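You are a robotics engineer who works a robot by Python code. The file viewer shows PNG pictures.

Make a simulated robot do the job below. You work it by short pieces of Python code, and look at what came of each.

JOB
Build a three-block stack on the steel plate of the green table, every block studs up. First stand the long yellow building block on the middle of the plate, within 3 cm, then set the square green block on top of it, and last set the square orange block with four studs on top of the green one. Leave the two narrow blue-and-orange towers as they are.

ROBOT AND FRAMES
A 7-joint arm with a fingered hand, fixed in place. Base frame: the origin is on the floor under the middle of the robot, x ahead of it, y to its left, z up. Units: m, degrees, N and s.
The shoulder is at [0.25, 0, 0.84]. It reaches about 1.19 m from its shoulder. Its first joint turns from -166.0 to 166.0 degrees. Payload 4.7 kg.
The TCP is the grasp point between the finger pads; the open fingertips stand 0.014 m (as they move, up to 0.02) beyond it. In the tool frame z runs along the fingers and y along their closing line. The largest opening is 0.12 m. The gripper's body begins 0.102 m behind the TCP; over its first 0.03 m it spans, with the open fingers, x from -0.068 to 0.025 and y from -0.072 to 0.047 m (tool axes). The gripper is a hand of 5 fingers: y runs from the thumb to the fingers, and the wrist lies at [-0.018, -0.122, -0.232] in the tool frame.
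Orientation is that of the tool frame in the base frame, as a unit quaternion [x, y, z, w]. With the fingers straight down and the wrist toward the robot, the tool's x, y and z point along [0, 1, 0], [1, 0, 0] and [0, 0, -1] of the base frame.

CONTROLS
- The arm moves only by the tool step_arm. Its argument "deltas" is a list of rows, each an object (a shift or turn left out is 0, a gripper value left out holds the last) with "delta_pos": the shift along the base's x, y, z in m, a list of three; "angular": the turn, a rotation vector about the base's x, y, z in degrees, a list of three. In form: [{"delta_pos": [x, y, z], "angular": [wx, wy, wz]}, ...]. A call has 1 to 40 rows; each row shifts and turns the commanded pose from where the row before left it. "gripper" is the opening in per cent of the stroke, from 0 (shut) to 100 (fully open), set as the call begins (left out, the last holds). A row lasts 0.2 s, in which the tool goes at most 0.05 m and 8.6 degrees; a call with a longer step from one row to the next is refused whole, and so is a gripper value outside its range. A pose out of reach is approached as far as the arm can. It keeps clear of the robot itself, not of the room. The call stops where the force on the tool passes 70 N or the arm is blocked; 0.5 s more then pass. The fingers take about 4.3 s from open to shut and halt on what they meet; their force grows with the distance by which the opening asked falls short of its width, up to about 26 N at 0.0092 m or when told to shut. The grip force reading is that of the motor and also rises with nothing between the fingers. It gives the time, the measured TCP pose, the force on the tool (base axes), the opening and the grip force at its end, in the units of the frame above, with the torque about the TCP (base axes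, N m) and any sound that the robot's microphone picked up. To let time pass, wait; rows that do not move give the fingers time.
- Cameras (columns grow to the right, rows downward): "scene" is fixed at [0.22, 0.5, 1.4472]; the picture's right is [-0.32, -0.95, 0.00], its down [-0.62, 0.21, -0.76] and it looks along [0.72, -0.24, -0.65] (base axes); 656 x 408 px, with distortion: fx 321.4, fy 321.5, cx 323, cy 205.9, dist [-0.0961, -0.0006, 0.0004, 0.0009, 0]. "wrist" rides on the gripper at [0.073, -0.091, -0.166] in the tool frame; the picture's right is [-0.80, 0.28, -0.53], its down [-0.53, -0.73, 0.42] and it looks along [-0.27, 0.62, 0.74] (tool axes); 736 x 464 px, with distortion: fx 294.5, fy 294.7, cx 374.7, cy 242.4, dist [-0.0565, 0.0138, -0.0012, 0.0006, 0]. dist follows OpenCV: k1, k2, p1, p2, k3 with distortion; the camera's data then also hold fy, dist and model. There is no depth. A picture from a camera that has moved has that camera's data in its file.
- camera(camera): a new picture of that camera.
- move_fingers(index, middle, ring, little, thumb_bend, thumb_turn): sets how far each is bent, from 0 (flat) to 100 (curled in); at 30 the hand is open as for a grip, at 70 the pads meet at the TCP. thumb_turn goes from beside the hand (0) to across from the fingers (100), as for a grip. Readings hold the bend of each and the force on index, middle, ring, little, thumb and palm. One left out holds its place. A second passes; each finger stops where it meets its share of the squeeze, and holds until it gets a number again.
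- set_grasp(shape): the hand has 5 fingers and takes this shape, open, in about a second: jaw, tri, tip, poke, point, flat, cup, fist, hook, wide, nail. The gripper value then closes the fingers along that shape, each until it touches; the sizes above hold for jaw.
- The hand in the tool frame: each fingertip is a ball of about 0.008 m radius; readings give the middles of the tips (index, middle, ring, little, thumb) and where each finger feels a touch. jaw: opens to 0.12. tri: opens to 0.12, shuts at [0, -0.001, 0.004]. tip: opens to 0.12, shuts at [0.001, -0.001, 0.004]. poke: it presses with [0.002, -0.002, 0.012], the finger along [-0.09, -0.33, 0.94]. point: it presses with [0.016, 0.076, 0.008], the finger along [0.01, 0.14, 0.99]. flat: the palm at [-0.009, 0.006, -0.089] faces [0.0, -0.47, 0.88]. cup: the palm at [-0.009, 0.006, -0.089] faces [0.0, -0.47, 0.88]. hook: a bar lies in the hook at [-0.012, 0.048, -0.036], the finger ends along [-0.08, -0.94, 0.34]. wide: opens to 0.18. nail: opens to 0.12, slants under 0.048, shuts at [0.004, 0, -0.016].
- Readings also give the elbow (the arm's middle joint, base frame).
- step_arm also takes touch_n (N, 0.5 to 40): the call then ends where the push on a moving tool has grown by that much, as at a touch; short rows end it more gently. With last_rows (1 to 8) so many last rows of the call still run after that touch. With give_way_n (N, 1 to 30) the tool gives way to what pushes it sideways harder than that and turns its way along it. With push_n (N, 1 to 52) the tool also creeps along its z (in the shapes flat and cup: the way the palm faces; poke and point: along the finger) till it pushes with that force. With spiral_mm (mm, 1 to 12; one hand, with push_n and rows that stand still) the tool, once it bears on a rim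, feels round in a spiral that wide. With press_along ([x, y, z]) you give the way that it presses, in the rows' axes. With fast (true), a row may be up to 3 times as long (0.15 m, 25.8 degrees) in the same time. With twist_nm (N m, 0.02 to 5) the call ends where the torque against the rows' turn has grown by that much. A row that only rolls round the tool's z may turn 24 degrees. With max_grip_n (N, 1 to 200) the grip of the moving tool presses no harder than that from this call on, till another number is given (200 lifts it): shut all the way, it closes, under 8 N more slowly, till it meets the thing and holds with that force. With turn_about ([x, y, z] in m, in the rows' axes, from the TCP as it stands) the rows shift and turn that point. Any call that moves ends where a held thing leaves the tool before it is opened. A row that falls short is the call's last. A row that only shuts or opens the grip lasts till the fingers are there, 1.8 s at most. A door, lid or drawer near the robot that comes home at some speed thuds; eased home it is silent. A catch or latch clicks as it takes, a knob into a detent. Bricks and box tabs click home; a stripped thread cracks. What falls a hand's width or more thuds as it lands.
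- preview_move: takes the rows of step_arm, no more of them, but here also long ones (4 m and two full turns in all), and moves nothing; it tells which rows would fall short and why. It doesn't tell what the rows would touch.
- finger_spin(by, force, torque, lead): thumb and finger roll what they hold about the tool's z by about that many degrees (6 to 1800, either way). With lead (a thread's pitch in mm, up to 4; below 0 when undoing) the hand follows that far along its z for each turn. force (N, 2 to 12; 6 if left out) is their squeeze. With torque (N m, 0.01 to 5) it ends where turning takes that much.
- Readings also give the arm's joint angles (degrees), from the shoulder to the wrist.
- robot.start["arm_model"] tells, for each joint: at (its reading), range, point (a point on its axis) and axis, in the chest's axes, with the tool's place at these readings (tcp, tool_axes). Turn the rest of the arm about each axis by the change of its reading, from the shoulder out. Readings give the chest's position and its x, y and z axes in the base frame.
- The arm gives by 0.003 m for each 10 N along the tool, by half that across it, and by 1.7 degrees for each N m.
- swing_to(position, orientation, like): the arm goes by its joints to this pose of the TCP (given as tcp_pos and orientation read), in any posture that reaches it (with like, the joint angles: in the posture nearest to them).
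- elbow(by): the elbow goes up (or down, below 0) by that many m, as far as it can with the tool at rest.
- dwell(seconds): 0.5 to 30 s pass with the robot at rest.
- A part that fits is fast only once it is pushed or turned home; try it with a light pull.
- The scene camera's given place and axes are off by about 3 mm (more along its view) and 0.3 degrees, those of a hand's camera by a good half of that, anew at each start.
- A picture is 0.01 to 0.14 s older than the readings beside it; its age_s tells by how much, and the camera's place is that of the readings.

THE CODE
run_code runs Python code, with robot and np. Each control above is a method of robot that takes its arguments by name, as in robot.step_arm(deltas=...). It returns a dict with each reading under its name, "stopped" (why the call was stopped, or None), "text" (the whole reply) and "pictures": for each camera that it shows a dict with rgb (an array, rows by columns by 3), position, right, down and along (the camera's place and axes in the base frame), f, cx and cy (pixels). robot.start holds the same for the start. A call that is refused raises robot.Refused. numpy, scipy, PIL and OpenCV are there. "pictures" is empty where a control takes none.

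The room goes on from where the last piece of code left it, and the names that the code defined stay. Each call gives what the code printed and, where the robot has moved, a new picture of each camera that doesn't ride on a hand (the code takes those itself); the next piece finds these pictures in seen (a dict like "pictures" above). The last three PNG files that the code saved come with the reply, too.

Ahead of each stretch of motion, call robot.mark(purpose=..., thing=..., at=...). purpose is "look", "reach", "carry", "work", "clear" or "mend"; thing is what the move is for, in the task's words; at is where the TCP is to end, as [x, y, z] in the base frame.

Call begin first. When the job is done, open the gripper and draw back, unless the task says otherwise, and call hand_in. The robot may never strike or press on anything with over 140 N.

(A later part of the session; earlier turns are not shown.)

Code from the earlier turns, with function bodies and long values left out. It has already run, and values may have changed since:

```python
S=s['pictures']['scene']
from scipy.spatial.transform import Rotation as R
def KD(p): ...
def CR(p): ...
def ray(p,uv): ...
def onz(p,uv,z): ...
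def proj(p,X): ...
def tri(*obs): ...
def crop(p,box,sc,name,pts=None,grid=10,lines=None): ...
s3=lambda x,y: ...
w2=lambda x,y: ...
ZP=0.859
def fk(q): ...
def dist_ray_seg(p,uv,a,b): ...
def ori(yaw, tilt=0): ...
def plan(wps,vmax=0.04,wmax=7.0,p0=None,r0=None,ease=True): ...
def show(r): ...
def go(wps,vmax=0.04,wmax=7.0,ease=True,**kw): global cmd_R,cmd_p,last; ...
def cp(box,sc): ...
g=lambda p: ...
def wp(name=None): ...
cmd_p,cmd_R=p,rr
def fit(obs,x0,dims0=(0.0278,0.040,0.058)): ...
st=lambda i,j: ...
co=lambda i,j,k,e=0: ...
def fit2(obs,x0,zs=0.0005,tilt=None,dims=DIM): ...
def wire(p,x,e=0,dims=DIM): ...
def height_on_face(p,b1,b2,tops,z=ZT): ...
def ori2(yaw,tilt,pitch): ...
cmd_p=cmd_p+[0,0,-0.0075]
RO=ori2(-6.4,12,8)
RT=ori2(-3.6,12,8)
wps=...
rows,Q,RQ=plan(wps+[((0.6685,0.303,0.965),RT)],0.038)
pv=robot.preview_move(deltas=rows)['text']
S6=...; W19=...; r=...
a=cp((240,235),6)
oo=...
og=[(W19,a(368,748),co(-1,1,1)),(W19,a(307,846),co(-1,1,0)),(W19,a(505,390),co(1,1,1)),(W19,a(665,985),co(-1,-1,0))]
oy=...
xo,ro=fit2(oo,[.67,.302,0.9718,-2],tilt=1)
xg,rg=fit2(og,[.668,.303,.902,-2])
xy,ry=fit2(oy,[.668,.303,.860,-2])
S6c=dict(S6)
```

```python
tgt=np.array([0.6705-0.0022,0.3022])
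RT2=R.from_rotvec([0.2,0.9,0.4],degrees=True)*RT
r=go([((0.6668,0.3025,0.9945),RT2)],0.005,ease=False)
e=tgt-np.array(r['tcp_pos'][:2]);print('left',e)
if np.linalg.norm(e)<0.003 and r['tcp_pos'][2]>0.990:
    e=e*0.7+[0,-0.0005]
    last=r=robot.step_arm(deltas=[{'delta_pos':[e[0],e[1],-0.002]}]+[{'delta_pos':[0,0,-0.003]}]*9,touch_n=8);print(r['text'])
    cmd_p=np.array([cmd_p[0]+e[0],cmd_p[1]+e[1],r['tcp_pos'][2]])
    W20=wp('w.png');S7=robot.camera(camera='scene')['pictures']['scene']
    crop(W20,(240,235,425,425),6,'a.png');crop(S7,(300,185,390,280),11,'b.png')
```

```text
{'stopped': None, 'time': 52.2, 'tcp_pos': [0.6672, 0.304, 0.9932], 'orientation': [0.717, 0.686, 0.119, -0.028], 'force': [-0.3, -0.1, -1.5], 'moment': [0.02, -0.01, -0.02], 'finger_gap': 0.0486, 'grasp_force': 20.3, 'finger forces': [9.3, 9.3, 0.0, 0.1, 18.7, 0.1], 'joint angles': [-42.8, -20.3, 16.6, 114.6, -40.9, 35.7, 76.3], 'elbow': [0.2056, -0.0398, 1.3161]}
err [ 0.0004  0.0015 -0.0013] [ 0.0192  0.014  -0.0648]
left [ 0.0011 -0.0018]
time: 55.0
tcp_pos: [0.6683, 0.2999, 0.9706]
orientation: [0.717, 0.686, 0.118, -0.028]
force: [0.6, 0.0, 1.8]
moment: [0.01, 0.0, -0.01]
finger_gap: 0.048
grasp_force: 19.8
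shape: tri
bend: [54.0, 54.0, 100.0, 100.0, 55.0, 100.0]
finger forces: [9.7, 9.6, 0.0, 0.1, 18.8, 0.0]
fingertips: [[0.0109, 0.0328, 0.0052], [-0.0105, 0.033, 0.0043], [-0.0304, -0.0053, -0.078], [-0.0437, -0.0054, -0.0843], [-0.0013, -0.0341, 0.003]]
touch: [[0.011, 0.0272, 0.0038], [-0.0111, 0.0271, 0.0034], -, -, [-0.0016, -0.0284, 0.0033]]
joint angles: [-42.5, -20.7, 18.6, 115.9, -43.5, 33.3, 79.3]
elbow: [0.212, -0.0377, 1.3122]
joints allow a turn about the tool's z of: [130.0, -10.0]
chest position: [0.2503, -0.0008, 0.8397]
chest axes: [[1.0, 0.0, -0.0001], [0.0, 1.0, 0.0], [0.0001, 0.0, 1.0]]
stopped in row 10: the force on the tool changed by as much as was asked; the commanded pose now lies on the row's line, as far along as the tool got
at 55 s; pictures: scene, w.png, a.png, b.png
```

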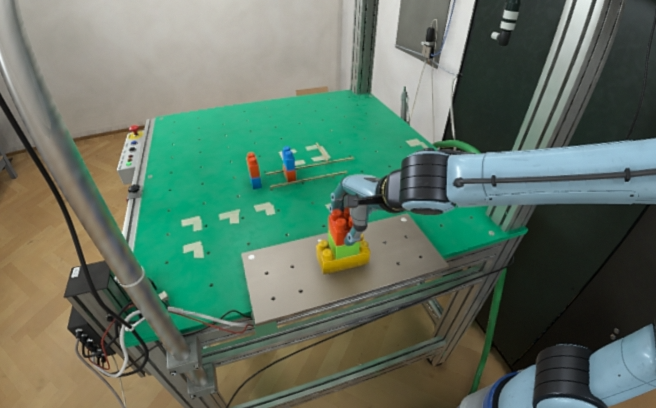

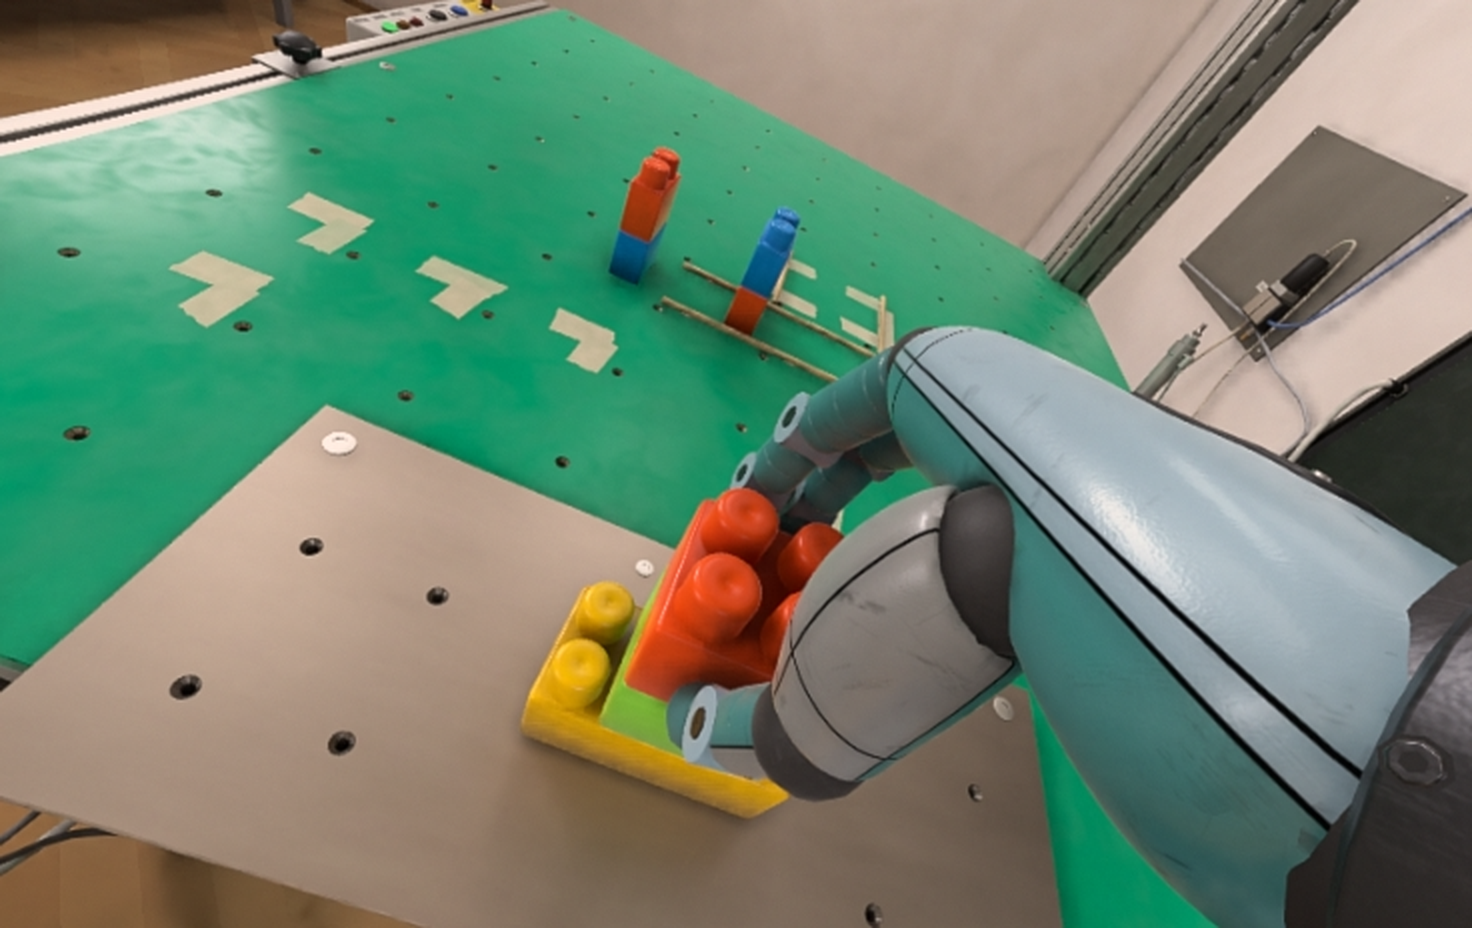

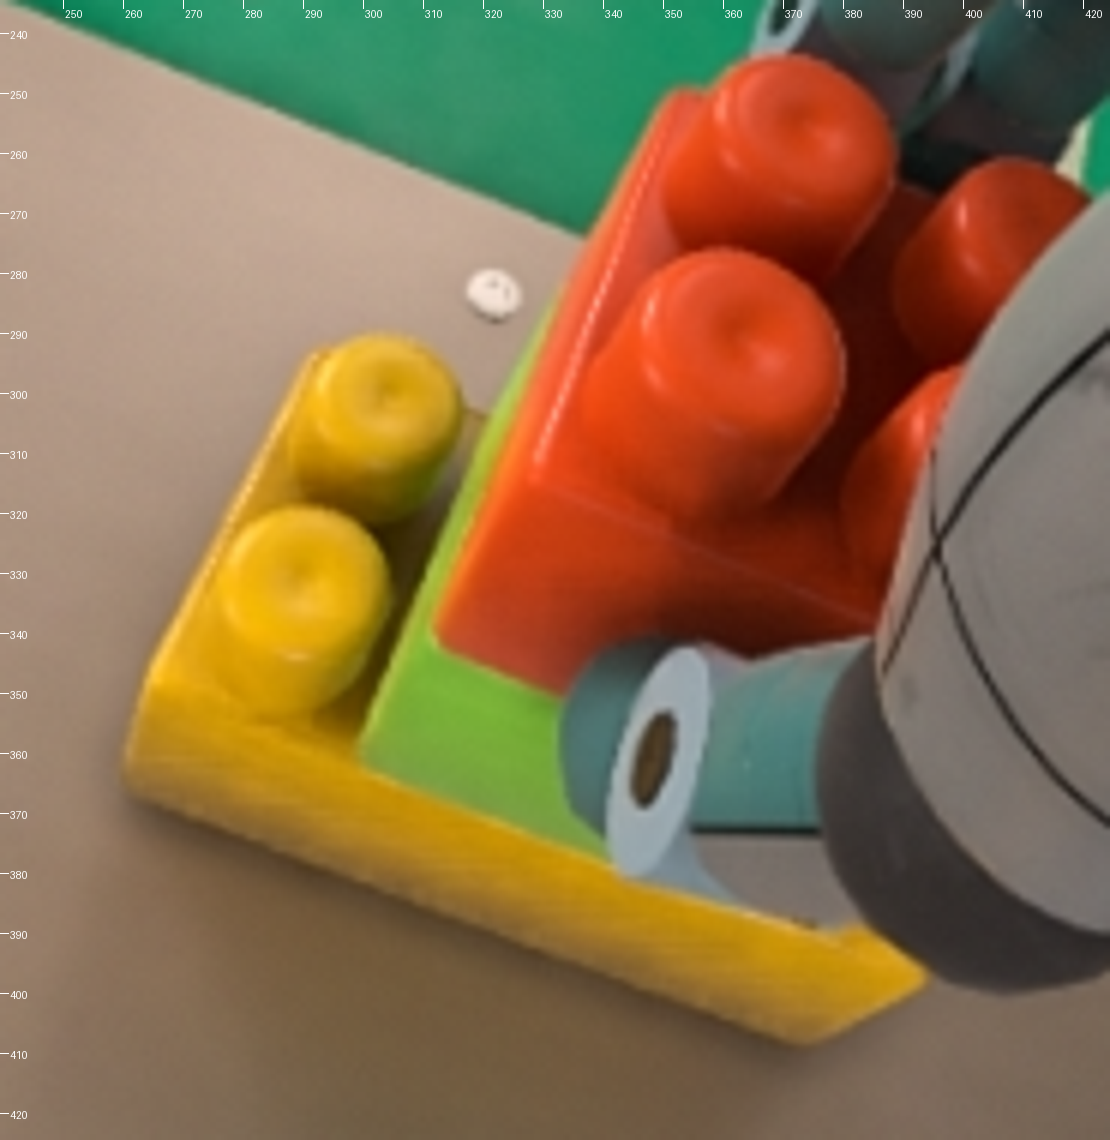

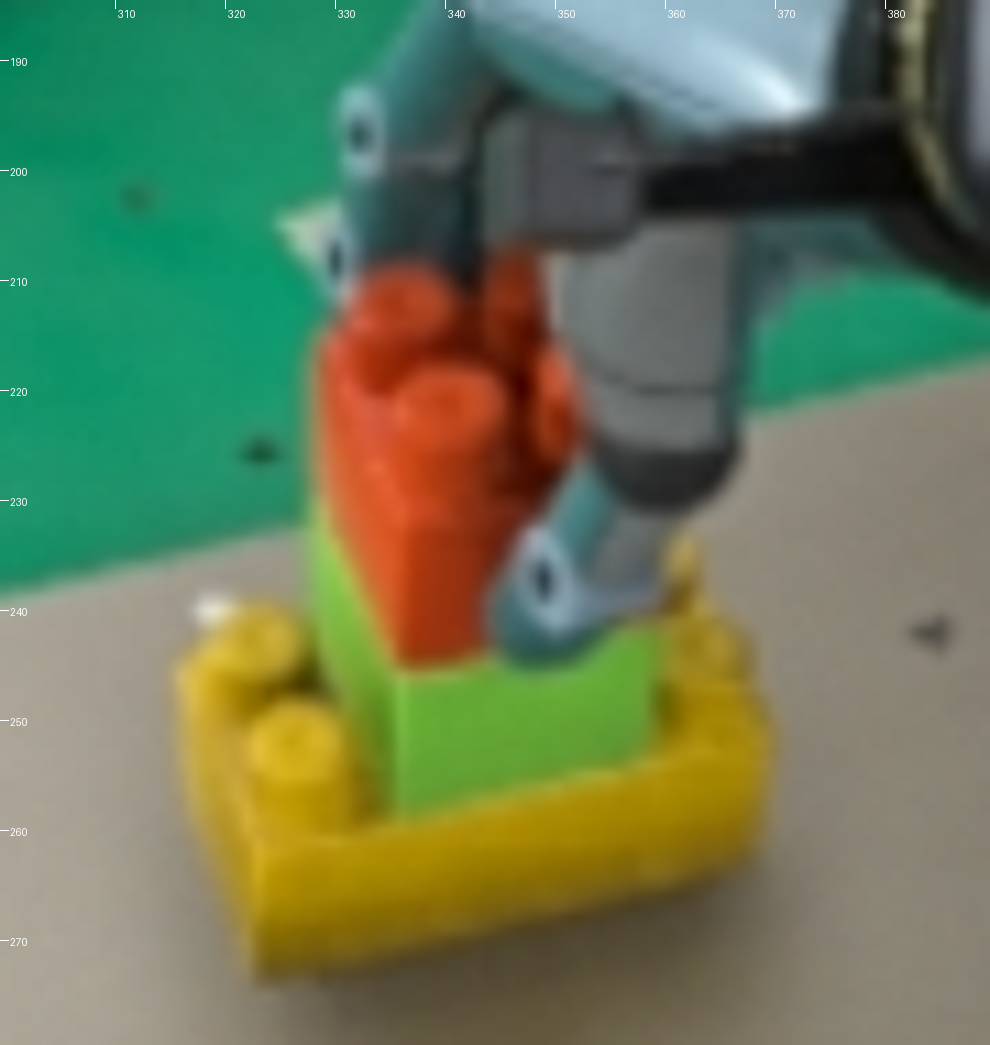

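```python
robot.mark(purpose='work',thing='square orange block with four studs',at=[0.668,0.300,0.970])
last=r=robot.step_arm(deltas=[{'delta_pos':[0,0,0]}]*3,push_n=14,press_along=[0,0,-1]);print(r['text'])
if abs(r['tcp_pos'][2]-0.9706)<0.003:
    robot.mark(purpose='clear',thing='square orange block with four studs',at=[0.62,0.21,1.11])
    last=r=robot.step_arm(deltas=[{'delta_pos':[0,0,0]}],gripper=72);show(r)
    if r['finger_gap']>0.075:
        cmd_p=np.array(r['tcp_pos'])+[0,0,-0.004]
        wps=[((0.669,0.299,1.04),cmd_R),((0.62,0.21,1.11),cmd_R)]
        rows,Q,RQ=plan(wps,0.03);pv=robot.preview_move(deltas=rows)['text'];print(pv)
        if pv.startswith('every'):
            r=go(wps,0.03,gripper=100);print(r['text'])
W21=wp('w.png');S8=robot.camera(camera='scene')['pictures']['scene']
crop(S8,(300,185,390,280),11,'b.png');crop(S8,(200,120,460,335),5,'a.png',grid=20)
```

```text
time: 55.8
tcp_pos: [0.6676, 0.3021, 0.9691]
orientation: [0.717, 0.686, 0.12, -0.029]
force: [0.7, -1.9, 13.0]
mean force: [0.14, -0.7, 8.17]
moment: [0.02, 0.04, 0.0]
finger_gap: 0.0485
grasp_force: 20.1
shape: tri
bend: [54.0, 54.0, 100.0, 100.0, 55.0, 100.0]
finger forces: [10.2, 10.0, 0.1, 0.1, 20.2, 0.1]
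fingertips: [[0.0109, 0.0328, 0.0052], [-0.0105, 0.033, 0.0043], [-0.0304, -0.0053, -0.078], [-0.0437, -0.0054, -0.0843], [-0.0013, -0.0341, 0.003]]
touch: [[0.0107, 0.0276, 0.0041], [-0.011, 0.0273, 0.0046], -, -, [-0.0007, -0.0288, 0.0039]]
joint angles: [-42.4, -20.9, 18.9, 116.0, -43.9, 33.0, 79.7]
elbow: [0.212, -0.0377, 1.3122]
joints allow a turn about the tool's z of: [130.0, -10.0]
chest position: [0.25, -0.0009, 0.8398]
chest axes: [[1.0, 0.0, 0.0002], [0.0, 1.0, 0.0001], [-0.0002, -0.0001, 1.0]]
{'stopped': None, 'time': 58.6, 'tcp_pos': [0.6677, 0.3021, 0.9696], 'orientation': [0.717, 0.686, 0.12, -0.029], 'force': [0.0, -0.3, -0.3], 'moment': [0.03, -0.04, 0.01], 'finger_gap': 0.0856, 'grasp_force': 0.1, 'finger forces': [0.1, 0.0, 0.1, 0.0, 0.0, 0.0], 'joint angles': [-42.4, -20.9, 18.9, 116.0, -43.8, 33.0, 79.6], 'elbow': [0.212, -0.0377, 1.3122]}
every row is in reach
fingertips at the last pose, as now bent (base frame): [[0.671, 0.218, 1.111], [0.671, 0.196, 1.106], [0.602, 0.167, 1.164], [0.6, 0.153, 1.169], [0.568, 0.213, 1.098]]
{'stopped': None, 'time': 60.9, 'tcp_pos': [0.62, 0.2083, 1.1049], 'orientation': [0.716, 0.687, 0.119, -0.027], 'force': [0.4, 0.5, 0.2], 'moment': [0.01, 0.0, 0.01], 'finger_gap': 0.1188, 'grasp_force': 0.1, 'finger forces': [0.1, 0.1, 0.0, 0.1, 0.0, 0.1], 'joint angles': [-34.8, -29.7, 8.4, 114.5, -24.0, 46.6, 51.6], 'elbow': [0.109, -0.0982, 1.2945]}
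err [ 0.     -0.0017 -0.0051] [-0.0734 -0.0815  0.0824]
time: 60.9
tcp_pos: [0.62, 0.2083, 1.1049]
orientation: [0.716, 0.687, 0.119, -0.027]
force: [0.4, 0.5, 0.2]
moment: [0.01, 0.0, 0.01]
finger_gap: 0.1188
grasp_force: 0.1
shape: tri
bend: [30.0, 30.0, 95.0, 96.0, 31.0, 97.0]
finger forces: [0.1, 0.1, 0.0, 0.1, 0.0, 0.1]
fingertips: [[0.011, 0.0676, 0.0046], [-0.0102, 0.0681, 0.0051], [-0.0304, -0.0079, -0.066], [-0.0424, -0.0102, -0.0745], [-0.0003, -0.0696, 0.0016]]
joint angles: [-34.8, -29.7, 8.4, 114.5, -24.0, 46.6, 51.6]
elbow: [0.109, -0.0982, 1.2945]
joints allow a turn about the tool's z of: [140.0, -20.0]
chest position: [0.2503, -0.0008, 0.8397]
chest axes: [[1.0, 0.0001, -0.0001], [-0.0001, 1.0, 0.0], [0.0001, 0.0, 1.0]]
at 61 s; pictures: scene, w.png, b.png, a.png
```

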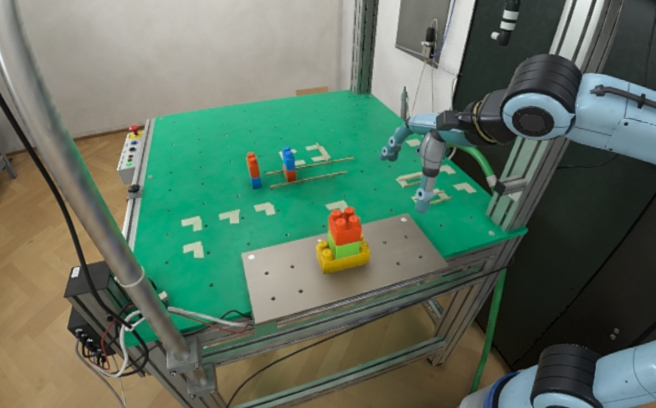

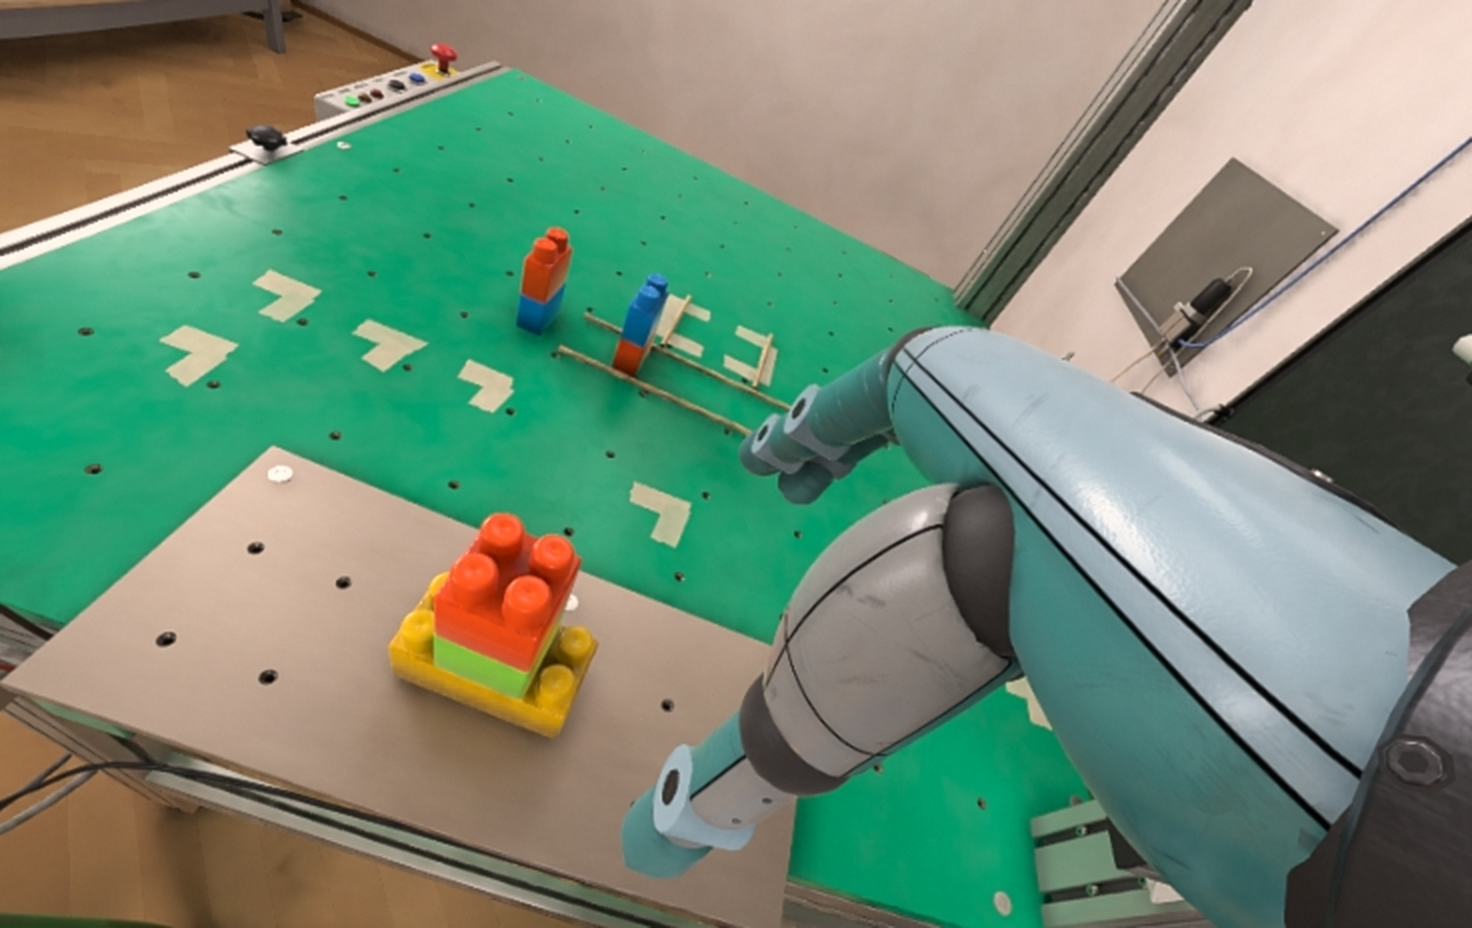

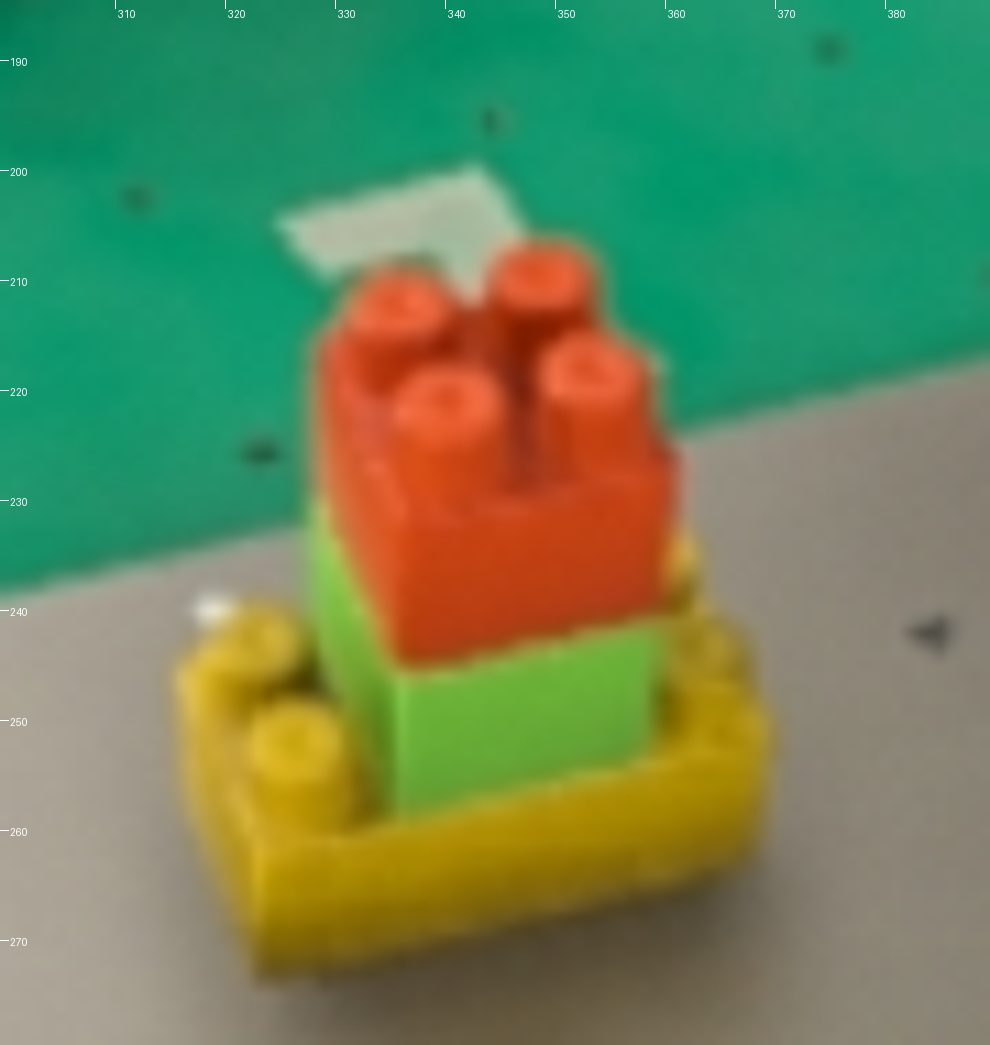

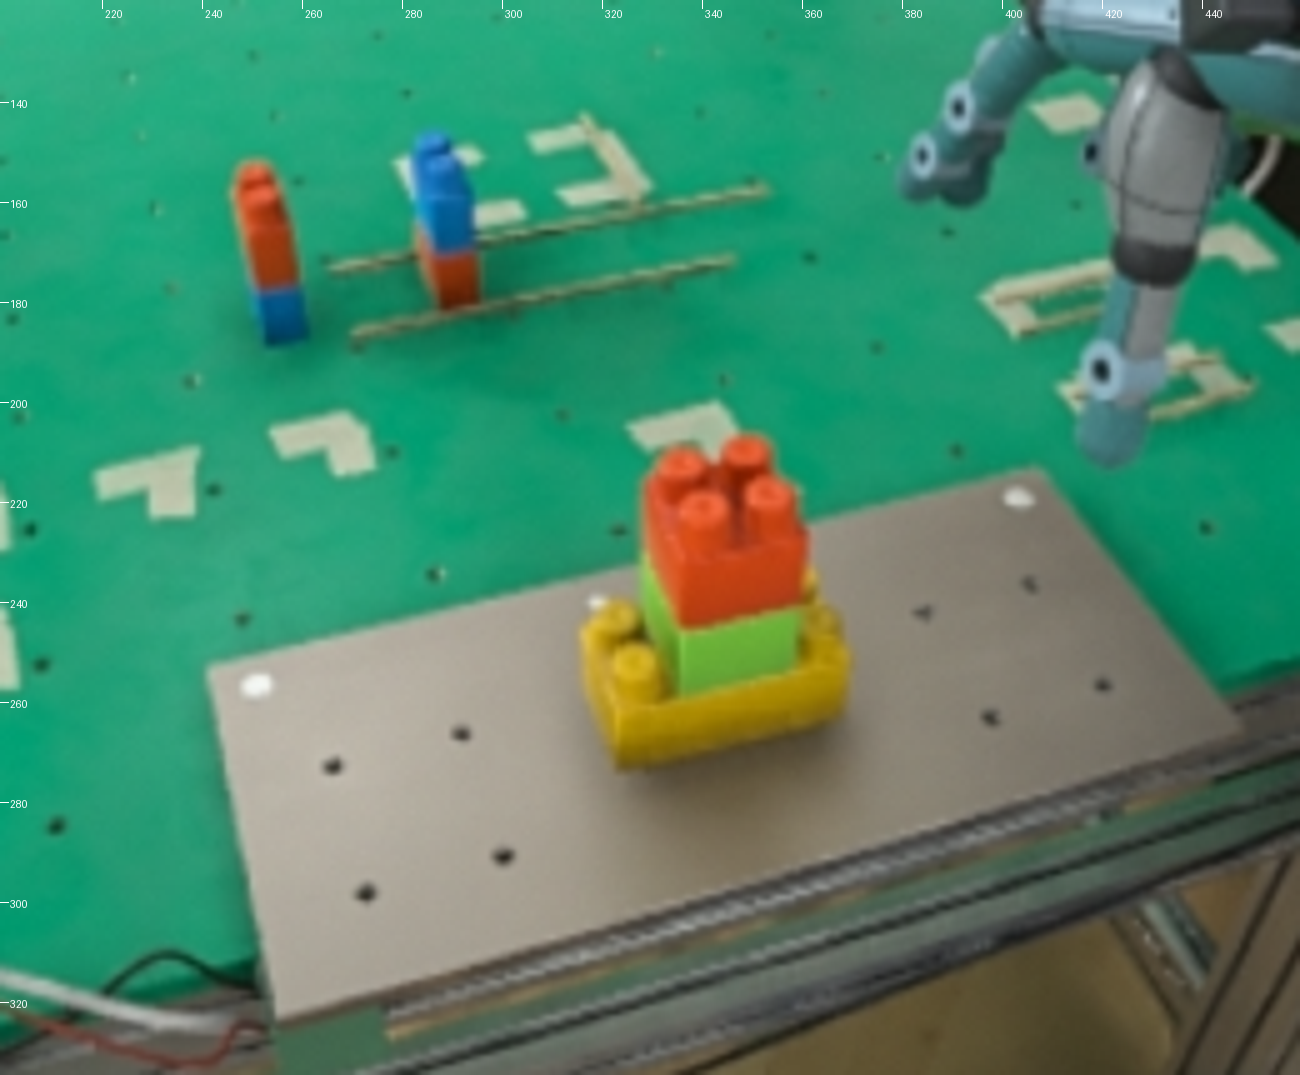

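```python
a=cp((200,120),5);b=cp((300,185),11)
pc=np.mean([onz(S8,a(*q),ZP) for q in [(207,668),(1037,467),(1243,725),(275,1025)]],axis=0)
xy,_=fit2([(S8,b(260,635),st(1,3)),(S8,b(296,740),st(-1,3)),(S8,b(252,985),co(-1,1,0,.028)),(S8,b(755,865),co(-1,-1,0,.028))],[.668,.3,ZP,-2])
print(pc,xy,np.linalg.norm(pc[:2]-xy[:2]))
print([tri((S8,b(*u)),(W21,w2(*v)))[0] for u,v in [((402,303),(503,529)),((541,275),(554,552)),((450,403),(476,573)),((594,370),(527,597))]])
for bx in [(240,148,264,192),(281,157,298,184)]:
    g=lambda p:p['rgb'][bx[1]:bx[3],bx[0]:bx[2]].astype(float);print(np.abs(g(S)-g(S8)).mean())
```

```text
[0.6688 0.2996 0.859 ] [ 0.6697  0.3027  0.859  -2.3572 -0.     -0.    ] 0.0032302445976311735
[array([0.6842, 0.3148, 0.9992]), array([0.6834, 0.2864, 0.9988]), array([0.6566, 0.3151, 0.9977]), array([0.6532, 0.2877, 1.0007])]
2.0536616161616164
3.297748729121278
at 61 s; pictures: none, as the robot has not moved
```

Request:
hand_in()

```text
Handed in.
```

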